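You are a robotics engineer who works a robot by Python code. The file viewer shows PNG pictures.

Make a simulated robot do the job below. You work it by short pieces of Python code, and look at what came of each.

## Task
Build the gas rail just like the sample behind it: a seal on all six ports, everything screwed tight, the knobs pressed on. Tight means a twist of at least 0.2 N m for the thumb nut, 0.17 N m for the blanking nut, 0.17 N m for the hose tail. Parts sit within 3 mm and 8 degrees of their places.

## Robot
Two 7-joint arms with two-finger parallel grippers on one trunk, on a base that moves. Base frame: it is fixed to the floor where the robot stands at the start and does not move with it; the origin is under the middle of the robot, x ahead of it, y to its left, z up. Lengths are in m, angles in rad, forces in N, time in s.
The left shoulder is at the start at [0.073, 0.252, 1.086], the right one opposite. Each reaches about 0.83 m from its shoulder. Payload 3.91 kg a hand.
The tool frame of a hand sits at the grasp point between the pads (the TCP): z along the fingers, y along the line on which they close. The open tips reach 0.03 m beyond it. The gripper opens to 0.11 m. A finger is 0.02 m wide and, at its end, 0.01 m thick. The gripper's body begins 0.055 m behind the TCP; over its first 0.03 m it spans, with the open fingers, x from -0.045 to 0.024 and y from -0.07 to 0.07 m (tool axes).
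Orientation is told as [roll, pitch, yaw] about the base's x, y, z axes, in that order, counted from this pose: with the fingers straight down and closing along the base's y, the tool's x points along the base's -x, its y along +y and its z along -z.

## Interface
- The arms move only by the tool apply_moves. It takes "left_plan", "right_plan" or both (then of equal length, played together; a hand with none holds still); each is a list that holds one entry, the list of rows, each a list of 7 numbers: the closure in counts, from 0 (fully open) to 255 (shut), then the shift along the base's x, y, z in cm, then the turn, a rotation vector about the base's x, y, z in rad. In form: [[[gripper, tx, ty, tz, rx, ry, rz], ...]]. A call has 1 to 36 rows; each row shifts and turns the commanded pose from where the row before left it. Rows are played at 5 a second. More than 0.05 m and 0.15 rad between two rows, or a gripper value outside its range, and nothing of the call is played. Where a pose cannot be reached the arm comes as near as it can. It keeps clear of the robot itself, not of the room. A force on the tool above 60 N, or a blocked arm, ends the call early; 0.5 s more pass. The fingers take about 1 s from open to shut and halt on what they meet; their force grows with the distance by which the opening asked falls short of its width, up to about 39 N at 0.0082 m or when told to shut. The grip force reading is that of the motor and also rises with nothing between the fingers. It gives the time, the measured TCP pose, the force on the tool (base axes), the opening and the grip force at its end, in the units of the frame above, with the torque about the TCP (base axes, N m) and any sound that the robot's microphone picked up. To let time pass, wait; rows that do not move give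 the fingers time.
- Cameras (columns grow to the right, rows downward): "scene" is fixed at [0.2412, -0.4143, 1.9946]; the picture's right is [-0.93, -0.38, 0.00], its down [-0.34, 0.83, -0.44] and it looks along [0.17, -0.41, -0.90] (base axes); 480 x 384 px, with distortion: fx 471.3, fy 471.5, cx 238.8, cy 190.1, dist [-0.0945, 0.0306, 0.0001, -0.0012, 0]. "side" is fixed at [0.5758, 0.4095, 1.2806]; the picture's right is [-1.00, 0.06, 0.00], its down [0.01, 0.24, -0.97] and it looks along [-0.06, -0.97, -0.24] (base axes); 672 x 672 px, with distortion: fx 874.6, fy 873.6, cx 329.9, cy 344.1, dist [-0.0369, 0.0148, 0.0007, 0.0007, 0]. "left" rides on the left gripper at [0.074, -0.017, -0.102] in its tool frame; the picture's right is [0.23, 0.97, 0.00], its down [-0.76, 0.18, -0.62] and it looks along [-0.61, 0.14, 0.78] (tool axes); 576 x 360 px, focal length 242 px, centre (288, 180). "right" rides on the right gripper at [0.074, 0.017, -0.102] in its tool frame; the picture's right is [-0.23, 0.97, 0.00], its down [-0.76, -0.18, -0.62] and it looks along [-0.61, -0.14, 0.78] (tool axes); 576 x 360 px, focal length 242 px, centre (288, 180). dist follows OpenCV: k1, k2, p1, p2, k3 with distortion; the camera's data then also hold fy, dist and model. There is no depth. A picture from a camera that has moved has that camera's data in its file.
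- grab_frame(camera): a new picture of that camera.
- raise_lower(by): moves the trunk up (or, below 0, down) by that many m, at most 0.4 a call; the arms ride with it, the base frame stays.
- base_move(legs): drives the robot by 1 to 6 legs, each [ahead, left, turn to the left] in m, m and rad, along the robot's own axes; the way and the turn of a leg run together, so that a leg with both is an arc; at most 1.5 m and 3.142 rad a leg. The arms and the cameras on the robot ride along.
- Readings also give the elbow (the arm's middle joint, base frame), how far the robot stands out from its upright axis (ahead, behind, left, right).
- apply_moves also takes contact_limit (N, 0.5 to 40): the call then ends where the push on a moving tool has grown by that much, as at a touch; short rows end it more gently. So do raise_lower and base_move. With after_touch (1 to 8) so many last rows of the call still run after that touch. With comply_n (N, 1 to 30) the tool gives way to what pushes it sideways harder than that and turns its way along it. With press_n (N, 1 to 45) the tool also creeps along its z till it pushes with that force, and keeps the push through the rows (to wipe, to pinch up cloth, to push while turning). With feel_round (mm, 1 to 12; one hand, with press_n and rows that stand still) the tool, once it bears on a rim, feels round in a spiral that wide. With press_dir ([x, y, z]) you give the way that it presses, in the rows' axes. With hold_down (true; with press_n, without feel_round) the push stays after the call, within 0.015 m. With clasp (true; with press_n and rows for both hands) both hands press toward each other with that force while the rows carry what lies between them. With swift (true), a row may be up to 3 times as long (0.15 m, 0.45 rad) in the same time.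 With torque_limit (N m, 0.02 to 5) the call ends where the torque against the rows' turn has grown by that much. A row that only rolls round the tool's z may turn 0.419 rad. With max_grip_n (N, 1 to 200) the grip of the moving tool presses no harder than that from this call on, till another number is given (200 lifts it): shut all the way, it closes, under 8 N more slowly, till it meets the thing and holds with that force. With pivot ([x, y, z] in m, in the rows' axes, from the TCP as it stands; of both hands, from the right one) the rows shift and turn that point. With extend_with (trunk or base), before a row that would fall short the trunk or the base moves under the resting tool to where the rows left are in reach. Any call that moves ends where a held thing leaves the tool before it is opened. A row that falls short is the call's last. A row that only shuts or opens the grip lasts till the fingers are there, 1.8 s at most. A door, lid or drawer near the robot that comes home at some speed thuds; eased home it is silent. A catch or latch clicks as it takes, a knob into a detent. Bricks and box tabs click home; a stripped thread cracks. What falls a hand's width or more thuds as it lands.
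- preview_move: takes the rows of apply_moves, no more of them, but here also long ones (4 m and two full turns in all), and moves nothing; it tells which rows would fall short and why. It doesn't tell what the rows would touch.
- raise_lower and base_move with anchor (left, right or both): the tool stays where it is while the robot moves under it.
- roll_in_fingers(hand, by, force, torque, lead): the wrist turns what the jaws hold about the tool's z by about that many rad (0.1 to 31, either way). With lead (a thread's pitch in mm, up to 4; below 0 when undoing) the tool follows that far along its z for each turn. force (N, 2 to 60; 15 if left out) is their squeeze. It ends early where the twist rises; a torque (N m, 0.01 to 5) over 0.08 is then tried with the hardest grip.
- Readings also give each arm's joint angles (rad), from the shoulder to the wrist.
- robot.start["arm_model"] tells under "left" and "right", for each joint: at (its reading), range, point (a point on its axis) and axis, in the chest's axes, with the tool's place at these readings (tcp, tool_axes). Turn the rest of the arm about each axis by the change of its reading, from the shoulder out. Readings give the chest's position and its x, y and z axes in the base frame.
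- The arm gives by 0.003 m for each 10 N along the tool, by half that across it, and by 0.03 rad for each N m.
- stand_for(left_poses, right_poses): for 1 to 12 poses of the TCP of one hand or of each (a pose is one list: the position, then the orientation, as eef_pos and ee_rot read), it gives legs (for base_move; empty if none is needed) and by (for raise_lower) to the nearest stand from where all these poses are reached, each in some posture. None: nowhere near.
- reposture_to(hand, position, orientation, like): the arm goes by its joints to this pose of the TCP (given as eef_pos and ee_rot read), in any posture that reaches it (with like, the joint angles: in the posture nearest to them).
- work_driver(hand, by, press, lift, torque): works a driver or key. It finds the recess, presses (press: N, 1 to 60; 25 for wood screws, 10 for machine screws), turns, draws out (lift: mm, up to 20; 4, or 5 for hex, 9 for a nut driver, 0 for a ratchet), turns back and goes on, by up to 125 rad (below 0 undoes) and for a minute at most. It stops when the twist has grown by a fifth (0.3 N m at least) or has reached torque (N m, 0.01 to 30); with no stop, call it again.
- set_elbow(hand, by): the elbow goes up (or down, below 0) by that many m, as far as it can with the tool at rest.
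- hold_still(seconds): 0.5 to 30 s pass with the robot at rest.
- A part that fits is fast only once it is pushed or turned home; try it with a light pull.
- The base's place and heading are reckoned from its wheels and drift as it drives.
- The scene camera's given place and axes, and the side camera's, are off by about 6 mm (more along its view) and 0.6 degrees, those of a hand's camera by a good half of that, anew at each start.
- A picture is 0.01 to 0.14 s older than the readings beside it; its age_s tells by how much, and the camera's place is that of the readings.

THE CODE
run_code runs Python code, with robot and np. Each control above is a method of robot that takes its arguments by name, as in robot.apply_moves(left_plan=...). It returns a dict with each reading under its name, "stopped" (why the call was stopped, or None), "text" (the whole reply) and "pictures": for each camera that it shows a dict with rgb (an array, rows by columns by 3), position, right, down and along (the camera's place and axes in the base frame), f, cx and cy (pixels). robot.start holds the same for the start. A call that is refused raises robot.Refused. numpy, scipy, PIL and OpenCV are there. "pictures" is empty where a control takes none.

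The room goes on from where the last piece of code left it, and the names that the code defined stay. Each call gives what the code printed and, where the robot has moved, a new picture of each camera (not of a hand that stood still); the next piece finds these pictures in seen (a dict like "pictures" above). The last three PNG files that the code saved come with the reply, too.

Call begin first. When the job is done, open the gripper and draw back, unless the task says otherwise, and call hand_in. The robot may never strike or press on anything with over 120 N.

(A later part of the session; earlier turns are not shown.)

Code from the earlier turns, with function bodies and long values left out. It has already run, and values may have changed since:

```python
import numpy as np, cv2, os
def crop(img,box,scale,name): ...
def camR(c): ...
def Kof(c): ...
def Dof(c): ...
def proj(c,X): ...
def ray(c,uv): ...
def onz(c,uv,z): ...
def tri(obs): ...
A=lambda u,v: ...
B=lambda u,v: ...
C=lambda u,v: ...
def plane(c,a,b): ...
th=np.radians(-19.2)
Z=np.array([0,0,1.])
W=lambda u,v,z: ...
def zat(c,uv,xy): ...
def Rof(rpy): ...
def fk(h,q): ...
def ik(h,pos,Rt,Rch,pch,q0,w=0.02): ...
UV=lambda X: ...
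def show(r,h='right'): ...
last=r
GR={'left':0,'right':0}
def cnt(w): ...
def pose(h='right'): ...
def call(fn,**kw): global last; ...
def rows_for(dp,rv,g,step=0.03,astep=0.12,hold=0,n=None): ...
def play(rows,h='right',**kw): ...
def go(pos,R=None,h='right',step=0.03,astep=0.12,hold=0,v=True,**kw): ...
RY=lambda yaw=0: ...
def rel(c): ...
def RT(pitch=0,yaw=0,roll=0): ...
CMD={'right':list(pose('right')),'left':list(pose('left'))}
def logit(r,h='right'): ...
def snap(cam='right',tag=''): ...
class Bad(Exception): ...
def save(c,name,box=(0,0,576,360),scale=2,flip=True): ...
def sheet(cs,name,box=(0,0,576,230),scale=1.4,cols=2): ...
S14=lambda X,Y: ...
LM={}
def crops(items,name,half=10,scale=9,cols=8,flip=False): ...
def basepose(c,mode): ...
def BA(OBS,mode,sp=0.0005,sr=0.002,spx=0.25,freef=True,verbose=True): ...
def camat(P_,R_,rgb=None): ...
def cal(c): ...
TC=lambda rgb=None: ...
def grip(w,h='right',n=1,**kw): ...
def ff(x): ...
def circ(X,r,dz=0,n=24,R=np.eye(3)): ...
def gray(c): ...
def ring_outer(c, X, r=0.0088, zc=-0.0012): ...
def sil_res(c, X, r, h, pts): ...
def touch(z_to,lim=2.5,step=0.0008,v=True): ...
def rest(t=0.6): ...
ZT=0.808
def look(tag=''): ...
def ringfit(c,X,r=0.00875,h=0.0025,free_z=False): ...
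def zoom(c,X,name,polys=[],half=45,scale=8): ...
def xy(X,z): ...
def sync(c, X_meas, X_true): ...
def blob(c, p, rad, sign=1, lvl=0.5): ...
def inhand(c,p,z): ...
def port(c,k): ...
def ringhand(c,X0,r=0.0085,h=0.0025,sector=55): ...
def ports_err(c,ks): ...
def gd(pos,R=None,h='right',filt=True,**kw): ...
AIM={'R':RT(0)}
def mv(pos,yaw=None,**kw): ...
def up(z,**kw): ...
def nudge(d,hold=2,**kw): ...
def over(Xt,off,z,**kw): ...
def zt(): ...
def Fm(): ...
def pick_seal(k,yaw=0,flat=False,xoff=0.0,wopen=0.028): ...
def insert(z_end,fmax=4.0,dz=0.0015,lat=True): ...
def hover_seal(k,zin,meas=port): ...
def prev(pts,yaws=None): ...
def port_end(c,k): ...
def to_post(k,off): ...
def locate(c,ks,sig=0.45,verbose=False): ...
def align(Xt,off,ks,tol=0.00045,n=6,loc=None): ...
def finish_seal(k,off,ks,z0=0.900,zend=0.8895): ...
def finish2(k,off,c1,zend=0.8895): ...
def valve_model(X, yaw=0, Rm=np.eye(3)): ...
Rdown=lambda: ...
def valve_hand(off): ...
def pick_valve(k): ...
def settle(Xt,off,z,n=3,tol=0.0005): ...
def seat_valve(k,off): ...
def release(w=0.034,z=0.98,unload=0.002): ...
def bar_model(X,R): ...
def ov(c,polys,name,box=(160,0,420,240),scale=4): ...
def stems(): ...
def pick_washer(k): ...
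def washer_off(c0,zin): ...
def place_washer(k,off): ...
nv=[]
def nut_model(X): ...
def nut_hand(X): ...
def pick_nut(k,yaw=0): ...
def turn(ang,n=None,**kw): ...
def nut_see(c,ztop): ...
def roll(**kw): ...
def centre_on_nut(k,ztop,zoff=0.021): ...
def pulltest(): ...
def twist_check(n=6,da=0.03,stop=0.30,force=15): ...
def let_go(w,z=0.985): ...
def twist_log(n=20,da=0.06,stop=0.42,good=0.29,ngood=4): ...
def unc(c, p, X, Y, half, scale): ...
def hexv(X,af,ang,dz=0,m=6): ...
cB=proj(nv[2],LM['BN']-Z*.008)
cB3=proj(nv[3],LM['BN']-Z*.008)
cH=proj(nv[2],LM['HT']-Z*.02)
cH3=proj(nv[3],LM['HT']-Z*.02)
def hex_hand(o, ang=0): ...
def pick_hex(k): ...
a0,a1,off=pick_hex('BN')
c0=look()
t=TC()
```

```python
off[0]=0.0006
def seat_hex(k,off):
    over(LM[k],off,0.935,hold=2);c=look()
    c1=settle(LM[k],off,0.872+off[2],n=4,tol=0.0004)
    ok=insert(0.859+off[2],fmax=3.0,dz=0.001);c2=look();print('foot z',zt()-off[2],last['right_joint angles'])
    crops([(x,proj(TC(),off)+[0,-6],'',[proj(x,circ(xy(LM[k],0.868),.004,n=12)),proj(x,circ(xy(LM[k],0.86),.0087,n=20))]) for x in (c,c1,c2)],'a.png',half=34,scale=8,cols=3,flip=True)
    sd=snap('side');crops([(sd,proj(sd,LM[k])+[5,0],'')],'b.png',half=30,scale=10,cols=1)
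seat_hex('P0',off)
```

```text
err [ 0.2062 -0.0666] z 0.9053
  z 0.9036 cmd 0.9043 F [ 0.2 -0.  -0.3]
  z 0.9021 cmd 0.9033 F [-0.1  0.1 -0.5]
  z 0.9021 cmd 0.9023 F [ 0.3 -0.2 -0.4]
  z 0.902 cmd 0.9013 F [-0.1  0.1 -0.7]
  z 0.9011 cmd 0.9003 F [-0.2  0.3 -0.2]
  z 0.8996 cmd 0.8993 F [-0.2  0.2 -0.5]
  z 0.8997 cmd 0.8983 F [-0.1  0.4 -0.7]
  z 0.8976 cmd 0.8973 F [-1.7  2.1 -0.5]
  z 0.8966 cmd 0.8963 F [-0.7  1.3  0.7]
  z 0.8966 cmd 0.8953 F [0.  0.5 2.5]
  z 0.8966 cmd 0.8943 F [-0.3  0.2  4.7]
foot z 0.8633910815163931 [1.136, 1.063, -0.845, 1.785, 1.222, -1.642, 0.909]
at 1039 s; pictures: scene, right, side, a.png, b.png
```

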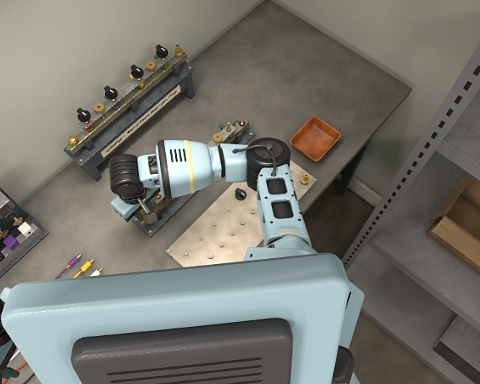

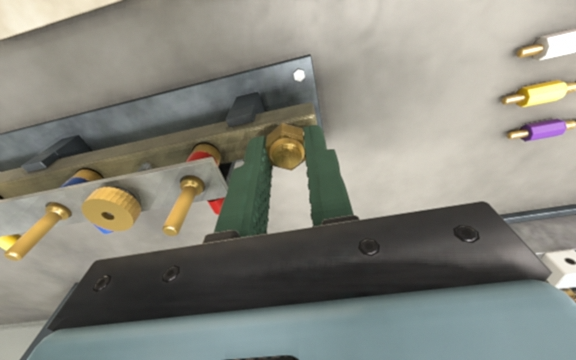

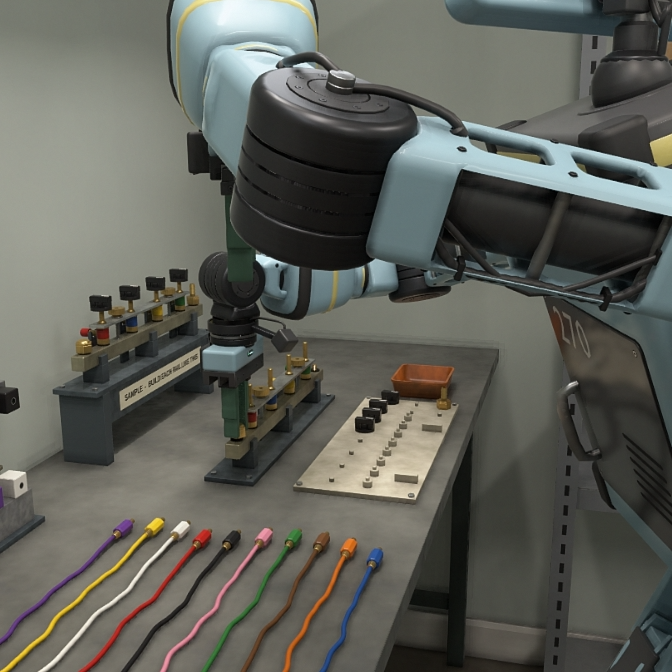

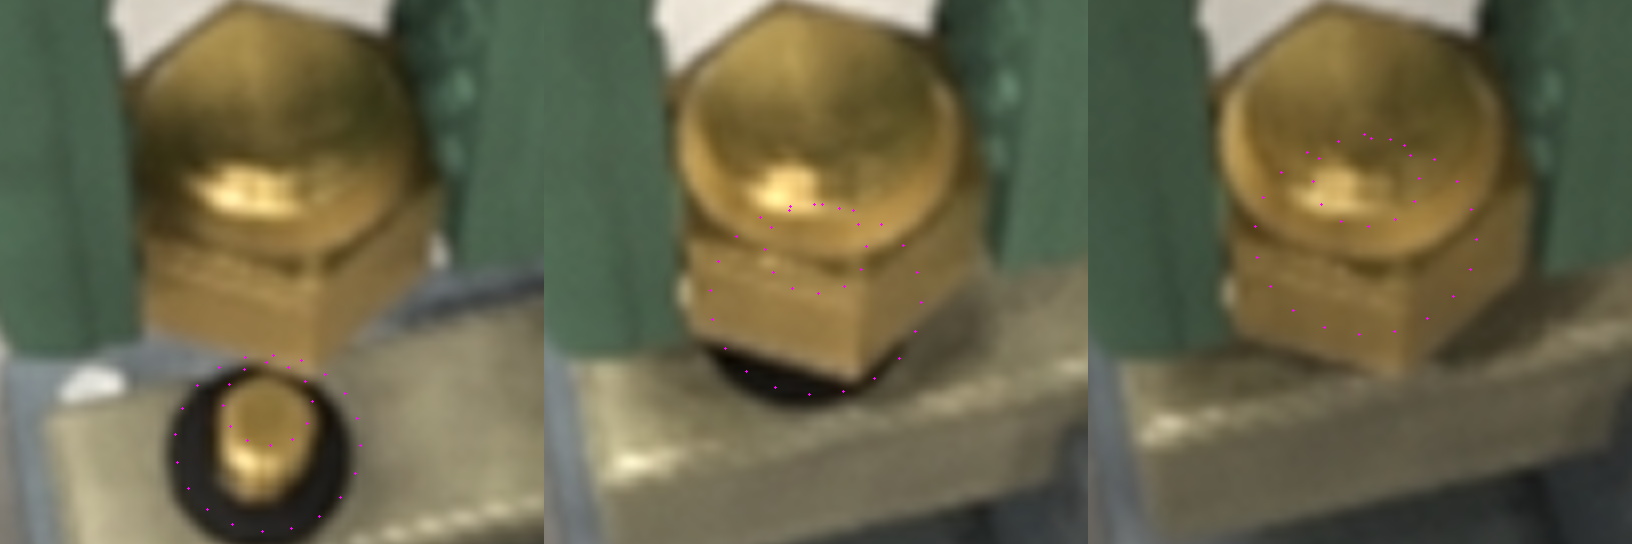

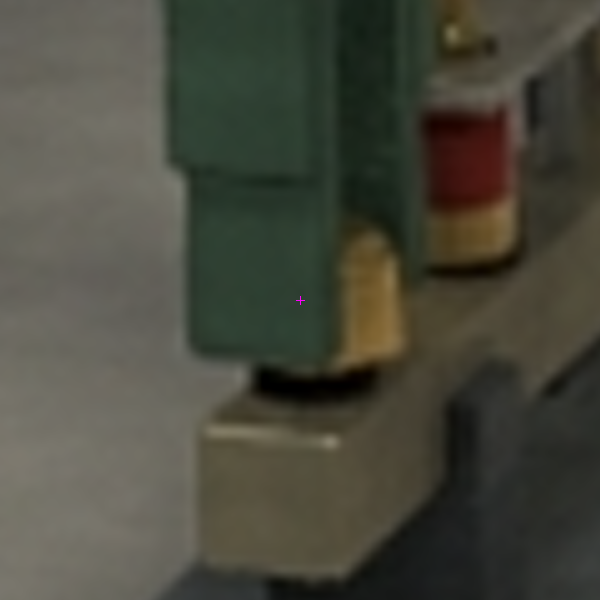

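```python
def yawnow(): return (last['right_ee_rot'][2]-th+np.pi)%(2*np.pi)-np.pi
def restroke(k,back=np.pi,w=0.034,force=20):
    y=yawnow();z=zt();grip(w,n=2);CMD['right']=list(pose())
    AIM['R']=RT(0,y+back/2);mv(xy(AX,z));AIM['R']=RT(0,y+back);mv(xy(AX,z),hold=2)
    c=look();e=xy(AX,0)-xy(c['P'],0)
    if np.linalg.norm(e)>0.0006: nudge(e*0.8)
    grip(0.0,max_grip_n=force,n=3);print('  F',Fm().round(1),'yaw',round(yawnow(),3))
c=look();AX=(c['P']+c['R']@off+LM['P0'])/2;print(UV(AX))
r=turn(1.57,press_n=4,torque_limit=0.12)
for s_ in range(2):
    if r['stopped']:break
    restroke('P0');r=turn(np.pi,press_n=3,torque_limit=0.12);print('foot',zt()-off[2],last['right_joint angles'])
c2=look();crops([(c2,proj(TC(),off)+[0,-6],'')],'a.png',half=34,scale=8,cols=1,flip=True)
sd=snap('side');crops([(sd,proj(sd,LM['P0'])+[5,0],'')],'b.png',half=30,scale=10,cols=1)
```

```text
[ 0.8589 -0.5116  0.8657]
t 1042.0 stop None | uvz [ 0.86   -0.5117  0.8969] rot [-0.003, -0.003, -1.906] F [-1.8, -0.2, 2.1] M [0.02, -0.04, 0.03] w 0.0217 gf 19.3 elb [ 0.643 -0.727  1.051]
  Fmean [-2.0285 -1.3206  3.01  ] []
t 1043.2 stop None | uvz [ 0.8599 -0.5118  0.8969] rot [-0.003, -0.001, -1.906] F [-0.5, 0.5, 0.3] M [-0.01, -0.02, -0.03] w 0.0337 gf 0.1 elb [ 0.642 -0.729  1.049]
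t 1051.0 stop None | uvz [ 0.8591 -0.5119  0.8949] rot [0.004, 0.002, 1.238] F [3.1, 0.0, -0.4] M [-0.01, 0.02, -0.03] w 0.0214 gf 19.7 elb [ 0.651 -0.739  1.084]
  F [1.2 0.3 0.2] yaw 1.573
t 1056.2 stop None | uvz [ 0.8581 -0.5118  0.894 ] rot [0.006, 0.001, -1.915] F [1.1, 1.7, 2.5] M [0.03, -0.11, 0.01] w 0.0214 gf 19.2 elb [ 0.636 -0.72   1.031]
  Fmean [2.1527 1.9674 2.96  ] []
foot 0.8607910815163932 [0.935, 0.946, -0.545, 1.792, 1.082, -1.785, 2.421]
t 1057.0 stop None | uvz [ 0.858  -0.5133  0.8938] rot [0.005, 0.001, -1.906] F [0.7, -0.5, -0.1] M [0.01, -0.05, -0.04] w 0.0339 gf 0.1 elb [ 0.634 -0.721  1.031]
t 1064.8 stop None | uvz [ 0.8583 -0.511   0.8928] rot [-0.004, 0.001, 1.224] F [0.1, 0.2, -0.1] M [0.02, 0.01, 0.0] w 0.0216 gf 19.2 elb [ 0.65  -0.735  1.074]
  F [-0.4 -0.2  0. ] yaw 1.559
t 1070.1 stop None | uvz [ 0.8585 -0.5125  0.8924] rot [-0.002, 0.003, -1.925] F [-2.3, -3.8, 2.4] M [-0.13, 0.08, 0.0] w 0.0216 gf 19.2 elb [ 0.629 -0.708  1.013]
  Fmean [ 0.2896 -4.6324  2.41  ] []
foot 0.8591910815163931 [0.887, 0.885, -0.45, 1.778, 1.023, -1.845, 2.388]
at 1070 s; pictures: scene, right, side, a.png, b.png
```

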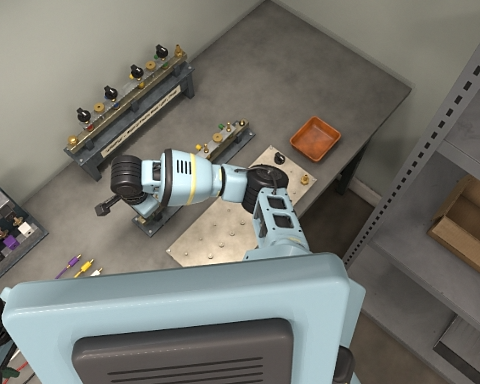

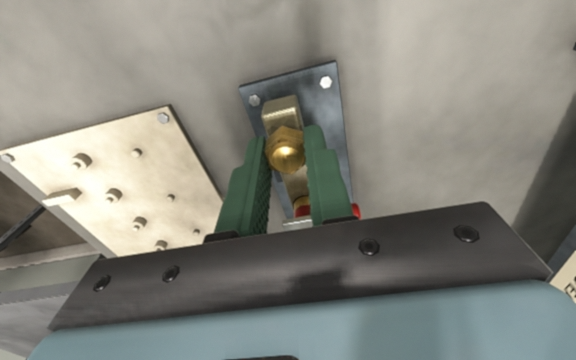

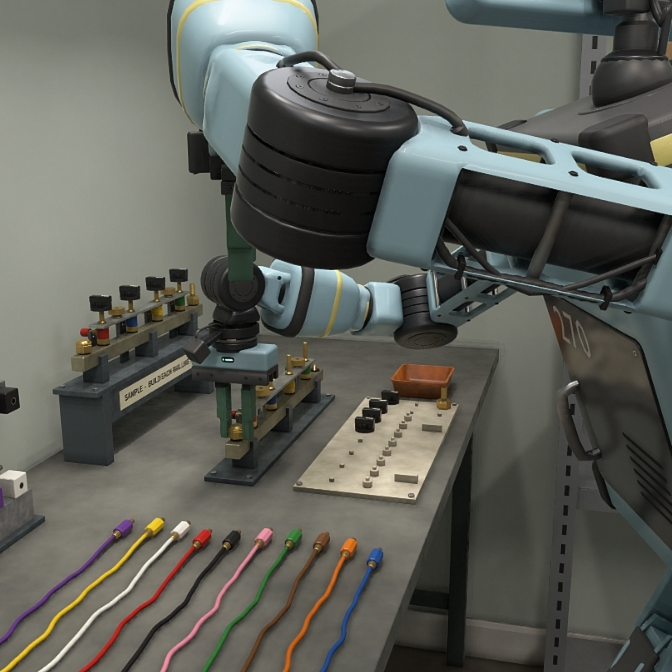

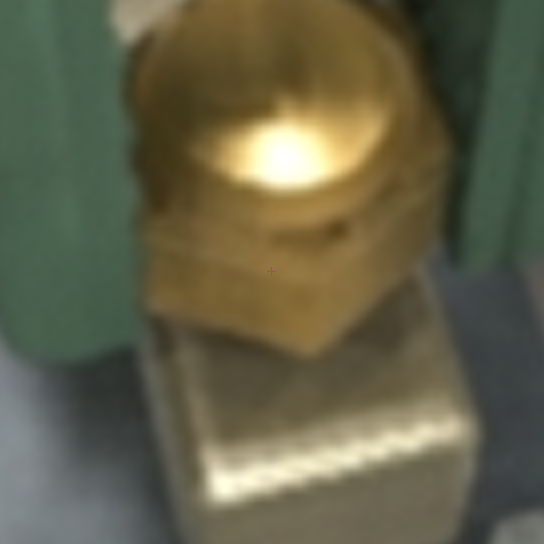

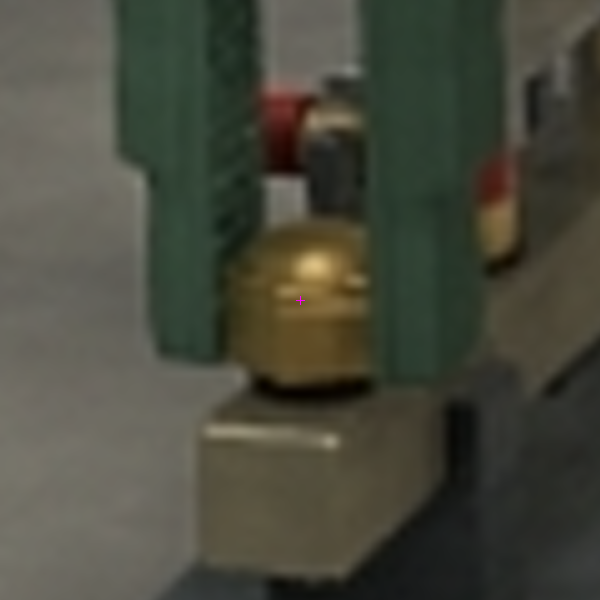

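```python
def restroke(z,back=np.pi,w=0.034,force=20):
    y=yawnow();grip(w,n=2);CMD['right']=list(pose())
    AIM['R']=RT(0,y+back/2);mv(xy(AX,z));AIM['R']=RT(0,y+back);mv(xy(AX,z),hold=2)
    c=look();e=xy(AX,0)-xy(c['P'],0)
    if np.linalg.norm(e)>0.0006: nudge(e*0.8)
    grip(0.0,max_grip_n=force,n=3);print('  F',Fm().round(1),'yaw',round(yawnow(),3))
for s_ in range(4):
    restroke(0.895);y0=yawnow();r=turn(np.pi,press_n=3,torque_limit=0.12);print('turned',y0-yawnow(),last['right_joint angles'])
    if r['stopped']:break
c2=look();crops([(c2,proj(TC(),off)+[0,-6],'')],'a.png',half=34,scale=8,cols=1,flip=True)
sd=snap('side');crops([(sd,proj(sd,LM['P0'])+[5,0],'')],'b.png',half=30,scale=10,cols=1)
```

```text
t 1071.3 stop None | uvz [ 0.8598 -0.5121  0.8913] rot [-0.002, 0.002, -1.928] F [0.5, -0.4, -0.2] M [-0.03, -0.05, 0.0] w 0.0337 gf 0.0 elb [ 0.632 -0.708  1.015]
t 1080.0 stop None | uvz [ 0.8595 -0.5103  0.8964] rot [0.003, 0.004, 1.223] F [-0.5, -0.1, 0.2] M [0.01, 0.01, 0.0] w 0.0216 gf 18.7 elb [ 0.651 -0.735  1.075]
  F [ 0.4 -0.2  0.2] yaw 1.558
t 1085.2 stop None | uvz [ 0.8579 -0.513   0.8949] rot [0.0, -0.001, -1.927] F [-3.0, -5.3, 2.7] M [-0.15, -0.01, -0.01] w 0.0216 gf 18.9 elb [ 0.63  -0.708  1.006]
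  Fmean [-0.9483 -6.4295  3.12  ] []
turned 3.1500000000000004 [0.878, 0.866, -0.422, 1.784, 1.002, -1.873, 2.382]
t 1086.8 stop None | uvz [ 0.8578 -0.513   0.8949] rot [0.001, -0.002, -1.933] F [0.1, -0.3, 0.0] M [-0.01, 0.01, 0.0] w 0.0335 gf 0.1 elb [ 0.63  -0.708  1.006]
t 1095.4 stop None | uvz [ 0.8592 -0.5099  0.8933] rot [0.004, 0.001, 1.224] F [-1.6, 2.6, -0.6] M [0.03, -0.01, -0.02] w 0.0215 gf 19.2 elb [ 0.646 -0.733  1.071]
  F [-1.2  0.4 -0.1] yaw 1.559
t 1100.6 stop None | uvz [ 0.8571 -0.5134  0.8921] rot [-0.001, -0.004, -1.928] F [-5.0, -6.3, 2.0] M [-0.04, 0.14, 0.01] w 0.0215 gf 19.2 elb [ 0.63  -0.701  1.004]
  Fmean [-1.9033 -6.9103  3.45  ] []
turned 3.1519999999999997 [0.86, 0.845, -0.396, 1.778, 0.979, -1.885, 2.367]
t 1102.2 stop None | uvz [ 0.857  -0.5135  0.8922] rot [-0.003, -0.003, -1.932] F [0.4, 0.1, -0.5] M [-0.02, 0.01, 0.01] w 0.0337 gf 0.0 elb [ 0.628 -0.703  1.003]
t 1110.7 stop None | uvz [ 0.8586 -0.5092  0.8955] rot [0.003, 0.005, 1.223] F [0.2, 1.1, 0.5] M [0.0, 0.01, -0.03] w 0.0217 gf 18.7 elb [ 0.652 -0.734  1.073]
  F [-0.3  0.1 -0. ] yaw 1.558
t 1115.9 stop None | uvz [ 0.8585 -0.5137  0.8936] rot [0.001, -0.005, -1.926] F [-1.8, -3.5, 3.3] M [-0.06, 0.19, 0.01] w 0.0217 gf 19.3 elb [ 0.632 -0.707  1.013]
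  Fmean [-0.2101 -4.87    1.25  ] []
turned 3.149 [0.881, 0.878, -0.44, 1.785, 1.011, -1.857, 2.389]
t 1117.1 stop None | uvz [ 0.8603 -0.5133  0.8934] rot [0.001, -0.005, -1.928] F [0.3, 0.7, -0.4] M [-0.02, 0.0, -0.01] w 0.0337 gf 0.1 elb [ 0.632 -0.709  1.014]
t 1125.8 stop None | uvz [ 0.8588 -0.5114  0.8944] rot [0.004, 0.004, 1.215] F [0.4, 1.0, -0.7] M [-0.02, 0.0, -0.01] w 0.0216 gf 19.0 elb [ 0.651 -0.731  1.07 ]
  F [-0.1  0.1 -0. ] yaw 1.55
t 1127.8 stop stopped in row 6 (right hand): the torque grew by the amount asked; the commanded pose is now the measured one | uvz [ 0.8591 -0.5116  0.8943] rot [0.001, 0.006, 0.482] F [0.9, -0.9, -0.6] M [0.0, 0.0, -0.03] w 0.0216 gf 19.3 elb [ 0.645 -0.735  1.059]
  Fmean [ 1.1459 -0.554  -0.6   ] ['stopped in row 6 (right hand): the torque grew by the amount asked; the commanded pose is now the measured one']
turned 0.7330000000000005 [1.072, 1.028, -0.757, 1.778, 1.183, -1.684, 0.073]
at 1128 s; pictures: scene, right, side, a.png, b.png
```

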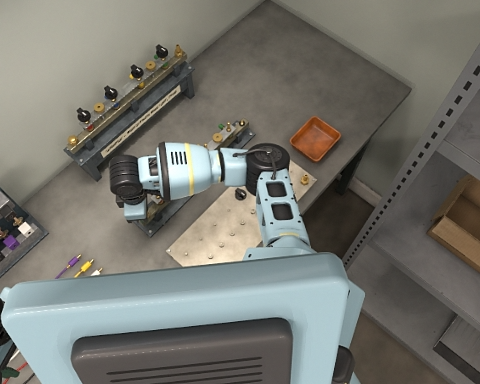

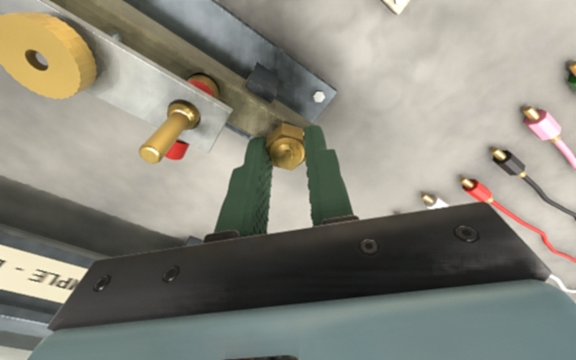

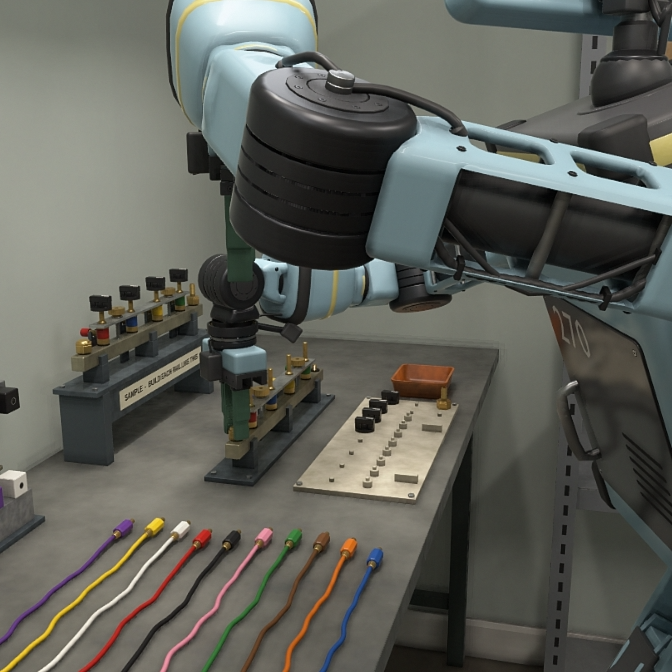

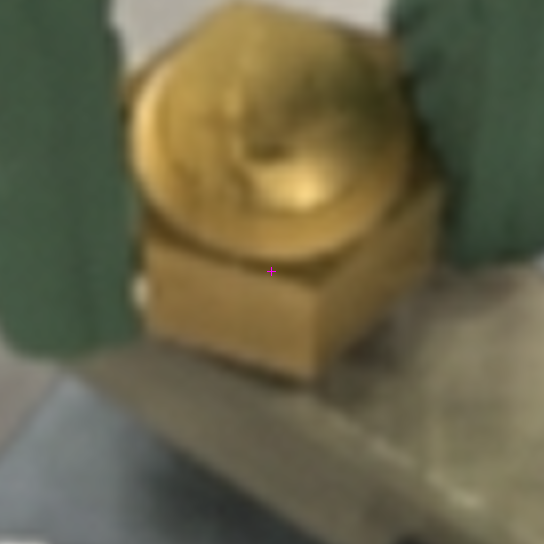

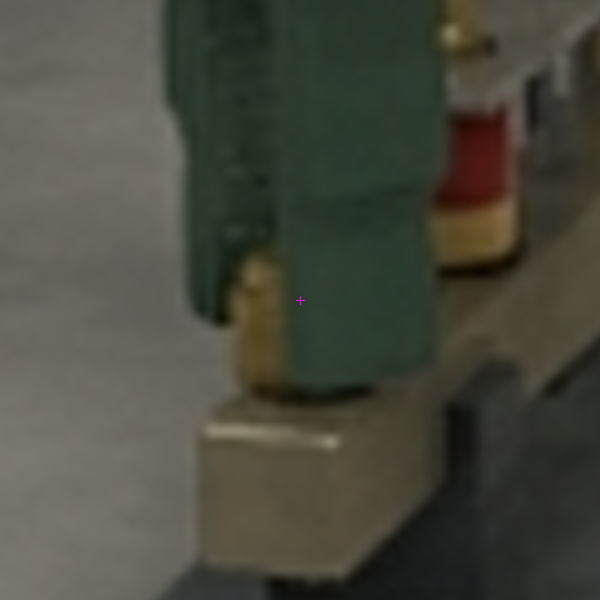

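```python
grip(0.0,max_grip_n=200,n=2)
out=twist_log(30,da=0.04,stop=0.32,good=0.25,ngood=3)
print([call('hold_still',seconds=0.5)['right_moment'][2] for _ in range(3)])
c2=look();crops([(c2,proj(TC(),off)+[0,-6],'')],'a.png',half=34,scale=8,cols=1,flip=True)
```

```text
t 1128.3 stop None | uvz [ 0.8591 -0.5116  0.8943] rot [0.001, 0.006, 0.484] F [-0.4, -0.1, -0.1] M [0.0, 0.0, 0.0] w 0.0216 gf 37.3 elb [ 0.645 -0.735  1.059]
  turned 0.032 Mz 0.08 w 0.0216 F [0.  0.  0.1] []
  turned 0.071 Mz 0.09 w 0.0216 F [-0.  -0.9  0. ] []
  turned 0.11 Mz 0.14 w 0.0216 F [0.3 0.3 0.2] []
  turned 0.149 Mz 0.17 w 0.0216 F [ 0.4 -0.7 -0.1] []
  turned 0.19 Mz 0.11 w 0.0216 F [-0.6 -0.5  0. ] []
  turned 0.232 Mz 0.15 w 0.0216 F [-0.7 -0.  -0.2] []
  turned 0.27 Mz 0.15 w 0.0216 F [ 0.4  0.1 -0.8] []
  turned 0.309 Mz 0.17 w 0.0216 F [0.7 0.9 0. ] []
  turned 0.352 Mz 0.21 w 0.0216 F [-0.2  0.3 -0.2] []
  turned 0.393 Mz 0.05 w 0.0216 F [0.1 0.3 0. ] []
  turned 0.432 Mz 0.17 w 0.0216 F [ 1.1 -2.  -0.1] []
  turned 0.47 Mz 0.23 w 0.0216 F [ 2.8 -1.8 -0.4] []
  turned 0.51 Mz 0.17 w 0.0216 F [ 1.6 -0.9 -0.6] []
  turned 0.553 Mz 0.13 w 0.0216 F [ 1.7 -1.7  0.1] []
  turned 0.587 Mz 0.26 w 0.0216 F [ 1.8 -0.9 -0.4] []
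  turned 0.633 Mz 0.23 w 0.0216 F [ 2.9 -1.3 -0.5] []
  turned 0.667 Mz 0.3 w 0.0216 F [ 1.6 -1.9  0.7] []
  turned 0.708 Mz 0.22 w 0.0216 F [ 2.3 -2.9 -0.2] []
  turned 0.746 Mz 0.25 w 0.0216 F [ 1.4 -2.4  0. ] []
  turned 0.784 Mz 0.26 w 0.0216 F [ 1.1 -2.3  0. ] []
  turned 0.825 Mz 0.26 w 0.0216 F [ 1.9 -2.5  0.7] []
[0.13, 0.07, 0.1]
at 1140 s; pictures: scene, right, side, a.png
```

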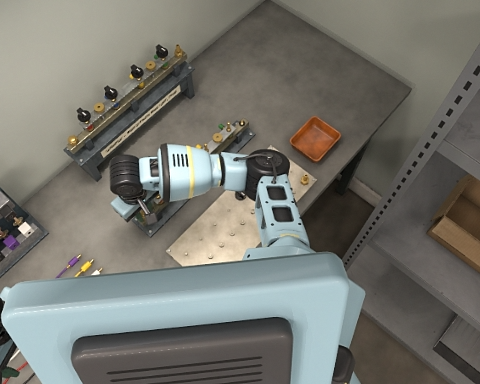

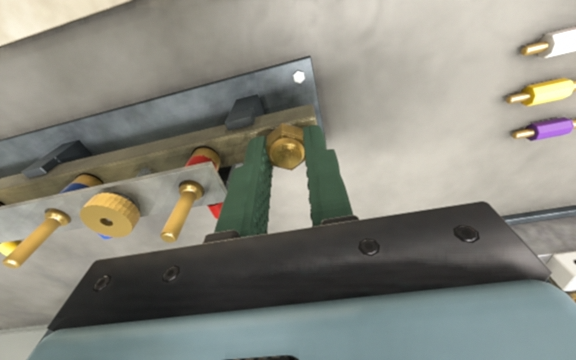

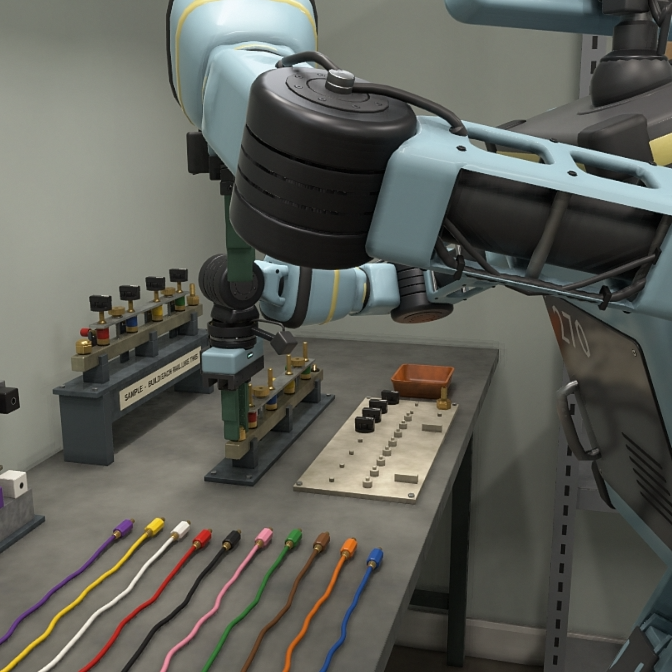

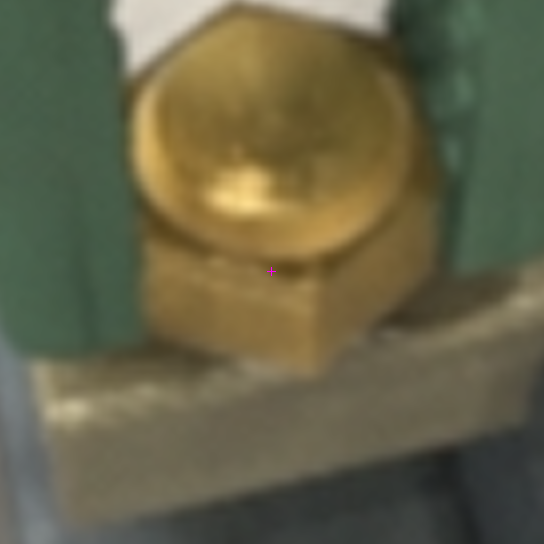

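```python
let_go(0.034,0.99);mv(xy(LM['P0'],0.99),0)
LM['HT']=W(0.6218,-0.8875,0.821)
a0,a1,off=pick_hex('HT');print(off*1000);off[1]=0
over(LM['P5'],off,0.99);over(LM['P5'],off,0.965,hold=2);c0=look();t=TC()
crops([(x,proj(t,off-[0,0,.014]),'',[proj(t,hex_hand(off)),proj(t,circ(off,.004,-0.037,n=12))]) for x in (a0,a1,c0)],'a.png',half=36,scale=7,cols=3,flip=True)
```

```text
t 1141.2 stop None | uvz [ 0.859  -0.5116  0.8948] rot [0.006, 0.01, -0.35] F [-0.1, -0.4, 0.1] M [0.02, 0.05, 0.0] w 0.0346 gf 0.1 elb [ 0.642 -0.726  1.047]
t 1148.5 stop None | uvz [ 0.6225 -0.8876  0.92  ] rot [-0.002, -0.004, -0.336] F [0.7, 0.2, -0.1] M [0.01, -0.01, 0.0] w 0.0326 gf 0.1 elb [ 0.394 -0.829  1.311]
  err [-0.0547  0.0747] z 0.8846
  err [-0.0754  1.0164] z 0.8411
  err [-0.3304 -0.2595] z 0.8405
[ 0.405  -0.2508 -0.29  ]
t 1153.8 stop None | uvz [ 0.6226 -0.8867  0.8414] rot [0.003, 0.002, -0.334] F [0.4, 0.5, -0.1] M [0.0, 0.01, 0.01] w 0.0216 gf 19.2 elb [ 0.437 -0.838  1.273]
[-0.0546  0.0657  0.15  ]
[-0.129  0.188 -0.25 ]
t 1158.2 stop None | uvz [ 0.7404 -0.7786  0.9893] rot [-0.006, -0.003, -0.336] F [0.5, 0.1, -0.4] M [0.0, -0.03, -0.01] w 0.0216 gf 19.0 elb [ 0.462 -0.835  1.298]
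[ 0.3603 -0.3554 32.5199]
at 1161 s; pictures: scene, right, side, b.png, a.png
```

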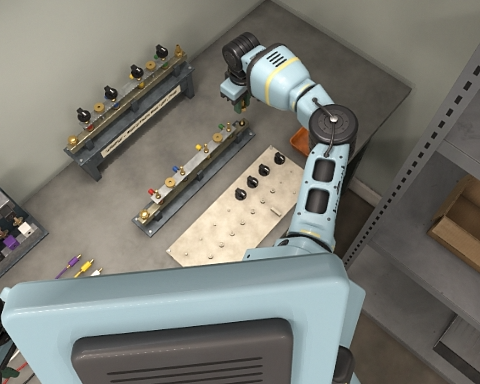

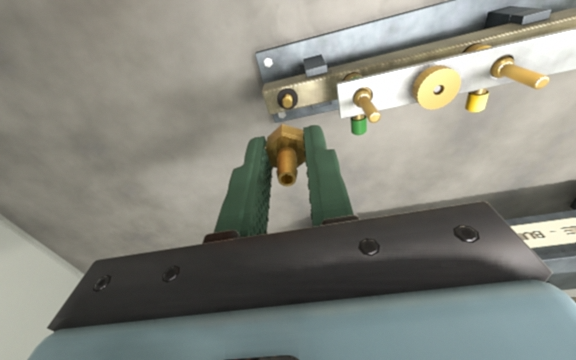

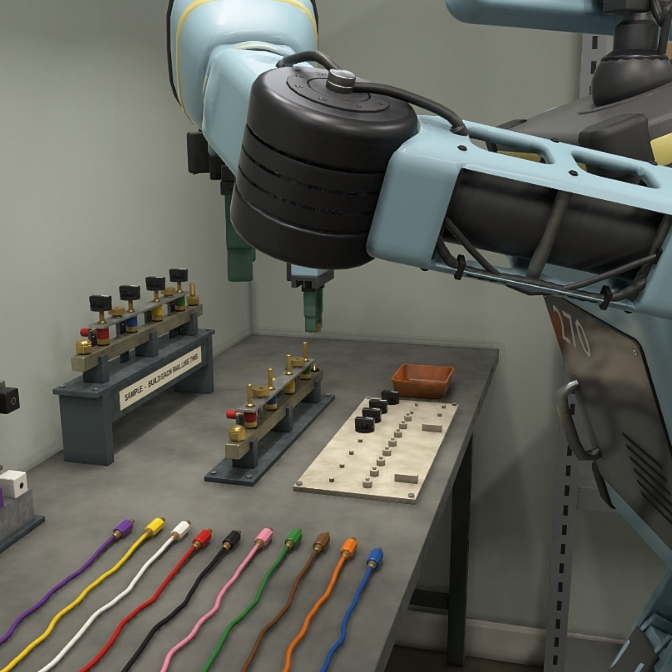

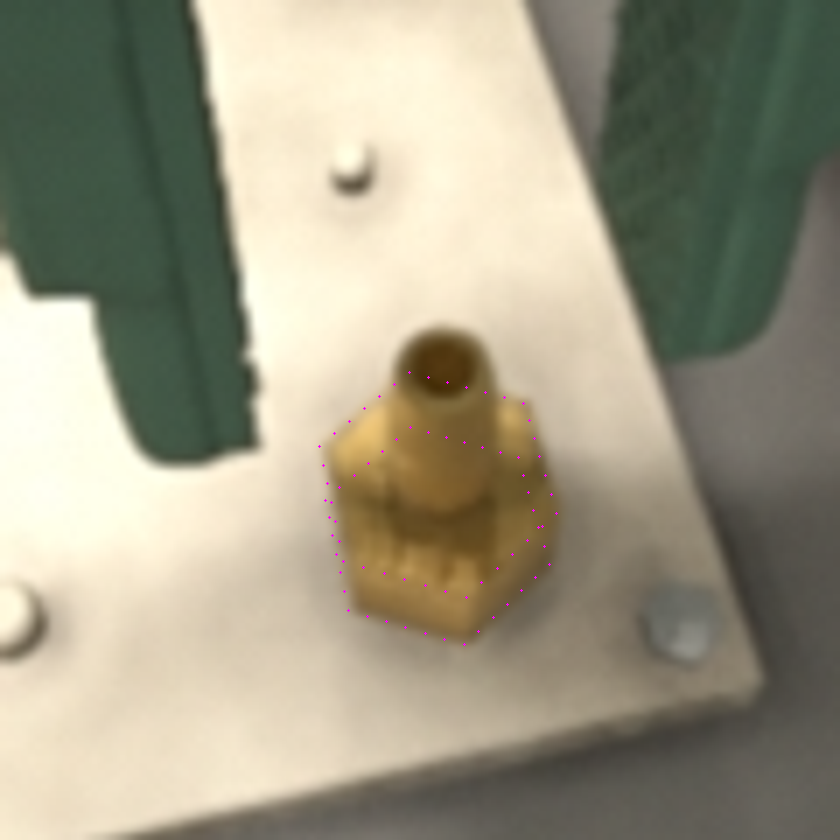

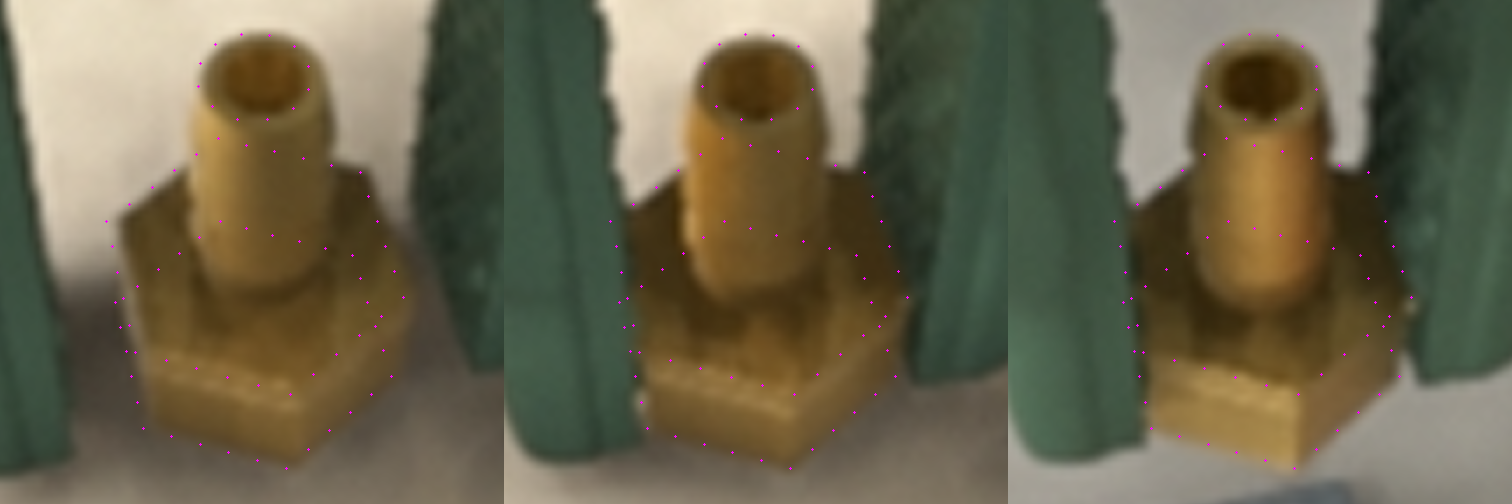

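```python
off[0]=0.0003;off[1]=-0.0002
seat_hex('P5',off)
zf=zt()-off[2]
if zf<0.8655:
    c=look();AX=(c['P']+c['R']@off+LM['P5'])/2;print(UV(AX))
    r=turn(2.09,press_n=4,torque_limit=0.12);print(last['right_joint angles'])
```

```text
err [0.4123 0.8818] z 0.9046
  err [-0.2627 -0.2027] z 0.9041
  z 0.904 cmd 0.9034 F [-0.   0.1 -0.2]
  z 0.9037 cmd 0.9024 F [-0.2  0.1 -0.7]
  z 0.9004 cmd 0.9014 F [-0.2 -0.2 -0.6]
  z 0.9002 cmd 0.9004 F [-0.4 -0.1 -0.4]
  z 0.8993 cmd 0.8994 F [-0.2  0.2 -0.2]
  z 0.898 cmd 0.8984 F [ 0.2  0.3 -0.3]
  z 0.8978 cmd 0.8974 F [-0.3  0.  -0.3]
  z 0.897 cmd 0.8964 F [-0.8 -0.7 -1.8]
  z 0.897 cmd 0.8954 F [-1.  -0.1 -0.3]
  z 0.897 cmd 0.8944 F [ 0.1 -0.4  2.2]
  z 0.897 cmd 0.8934 F [-0.  -0.1  4.3]
foot z 0.8644801415191581 [0.906, 1.497, -0.813, 1.044, 1.655, -1.314, -0.155]
[ 0.8586 -0.8919  0.8659]
t 1177.1 stop None | uvz [ 0.858  -0.8924  0.8966] rot [0.002, -0.002, -2.424] F [-1.1, -2.0, 4.8] M [0.03, 0.01, -0.01] w 0.0216 gf 19.6 elb [ 0.568 -0.818  1.162]
  Fmean [-1.9171 -1.61    3.08  ] []
[0.855, 1.504, -0.77, 1.058, 1.653, -1.304, 1.939]
at 1177 s; pictures: scene, right, side, a.png, b.png
```

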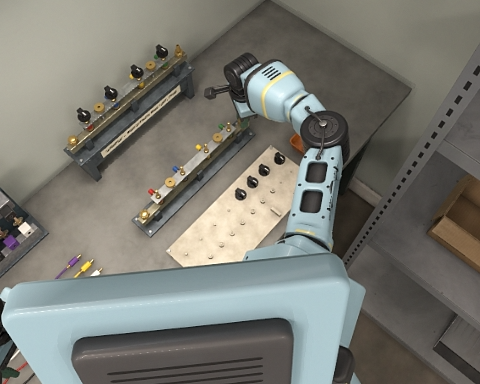

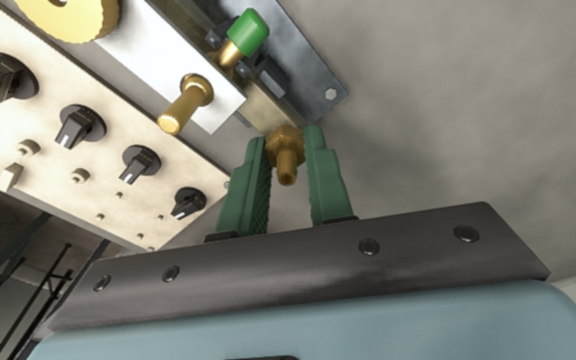

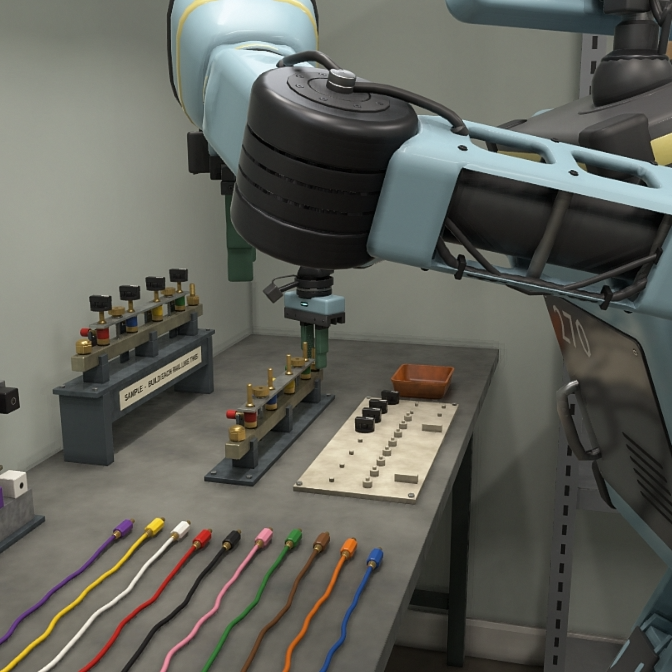

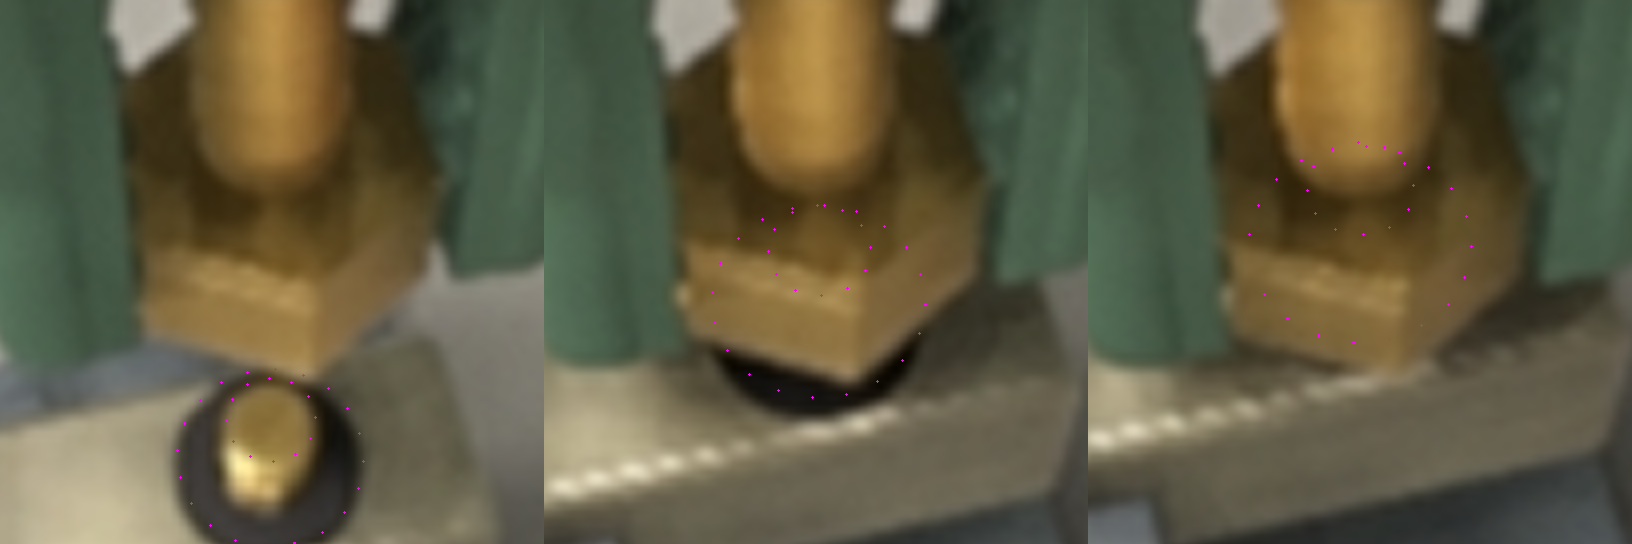

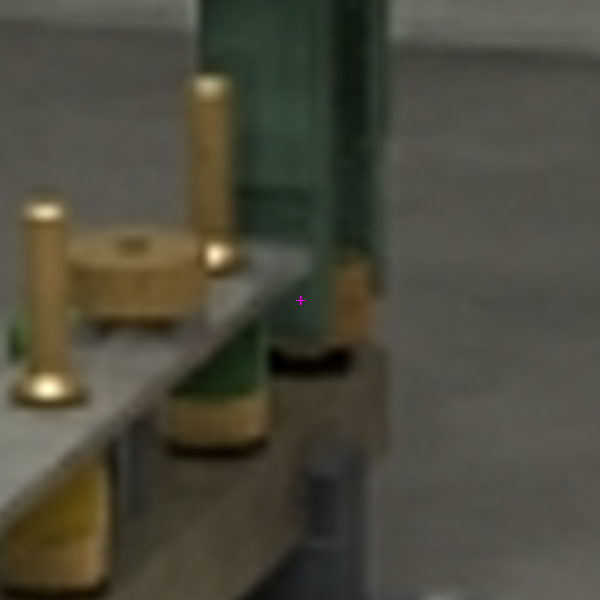

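```python
import inspect
print(pose(), yawnow(), zt())
```

```text
(array([ 0.5168, -1.1249,  0.8966]), array([[ 0.7534,  0.6576, -0.0002],
       [ 0.6576, -0.7534, -0.0028],
       [-0.002 ,  0.002 , -1.    ]])) -2.0888967836170886 0.8966
at 1177 s; pictures: none, as the robot has not moved
```

```python
tot=2.09
for k in range(3):
    restroke(0.895)
    y0=yawnow(); r=turn(np.pi,press_n=3,torque_limit=0.12)
    d=(y0-yawnow())%(2*np.pi);tot+=d
    print('stroke',k,'turned',d,'tot',tot,'z',zt(),'q7',last['right_joints'][-1] if 'right_joints' in last else None)
    if r['stopped']:break
```

```text
t 1178.3 stop None | uvz [ 0.8579 -0.8923  0.8966] rot [0.002, -0.002, -2.423] F [0.2, 0.8, 0.5] M [-0.02, 0.02, -0.01] w 0.0337 gf 0.0 elb [ 0.57  -0.817  1.164]
t 1186.8 stop None | uvz [ 0.8593 -0.8896  0.8943] rot [-0.003, -0.002, 0.713] F [-0.9, 2.5, -0.1] M [0.03, 0.0, 0.01] w 0.0218 gf 18.8 elb [ 0.568 -0.815  1.162]
  F [-0.8  0.9  0.1] yaw 1.048
t 1192.1 stop None | uvz [ 0.8579 -0.892   0.8945] rot [0.002, -0.003, -2.434] F [-2.8, -1.3, 3.1] M [-0.02, 0.16, 0.03] w 0.0218 gf 19.4 elb [ 0.569 -0.818  1.161]
  Fmean [-1.777  -4.0497  3.27  ] []
stroke 0 turned 3.147 tot 5.237 z 0.8945 q7 None
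t 1192.8 stop None | uvz [ 0.8586 -0.8906  0.8925] rot [0.005, 0.004, -2.431] F [-0.5, -0.3, 0.7] M [-0.03, 0.01, -0.01] w 0.0336 gf 0.0 elb [ 0.569 -0.818  1.16 ]
t 1201.3 stop None | uvz [ 0.8582 -0.8924  0.8949] rot [-0.003, 0.0, 0.708] F [0.6, -1.7, 1.1] M [-0.02, 0.03, 0.0] w 0.0219 gf 19.2 elb [ 0.565 -0.822  1.16 ]
  F [ 0.2 -0.4  0.4] yaw 1.043
t 1206.6 stop None | uvz [ 0.8581 -0.8917  0.8943] rot [-0.004, 0.001, -2.438] F [0.3, -0.6, 5.6] M [0.04, 0.05, 0.02] w 0.0219 gf 19.3 elb [ 0.566 -0.816  1.153]
  Fmean [ 0.4489 -0.2249  2.53  ] []
stroke 1 turned 3.146 tot 8.383 z 0.8943 q7 None
t 1207.8 stop None | uvz [ 0.858  -0.8916  0.8943] rot [-0.003, 0.0, -2.443] F [-0.2, 0.0, -0.5] M [0.0, 0.01, 0.0] w 0.0334 gf 0.0 elb [ 0.57  -0.818  1.155]
t 1215.6 stop None | uvz [ 0.8584 -0.8915  0.8951] rot [-0.001, -0.004, 0.706] F [-0.5, -0.2, 0.7] M [-0.04, 0.08, 0.01] w 0.0219 gf 19.0 elb [ 0.566 -0.82   1.153]
  F [ 0.1 -0.1 -0.2] yaw 1.041
t 1220.8 stop None | uvz [ 0.8583 -0.8906  0.893 ] rot [-0.001, -0.003, -2.438] F [0.2, -1.4, 5.3] M [0.05, 0.03, 0.01] w 0.0219 gf 19.5 elb [ 0.566 -0.818  1.149]
  Fmean [ 0.6145 -0.5484  3.03  ] []
stroke 2 turned 3.144 tot 11.527 z 0.893 q7 None
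at 1221 s; pictures: scene, side
```

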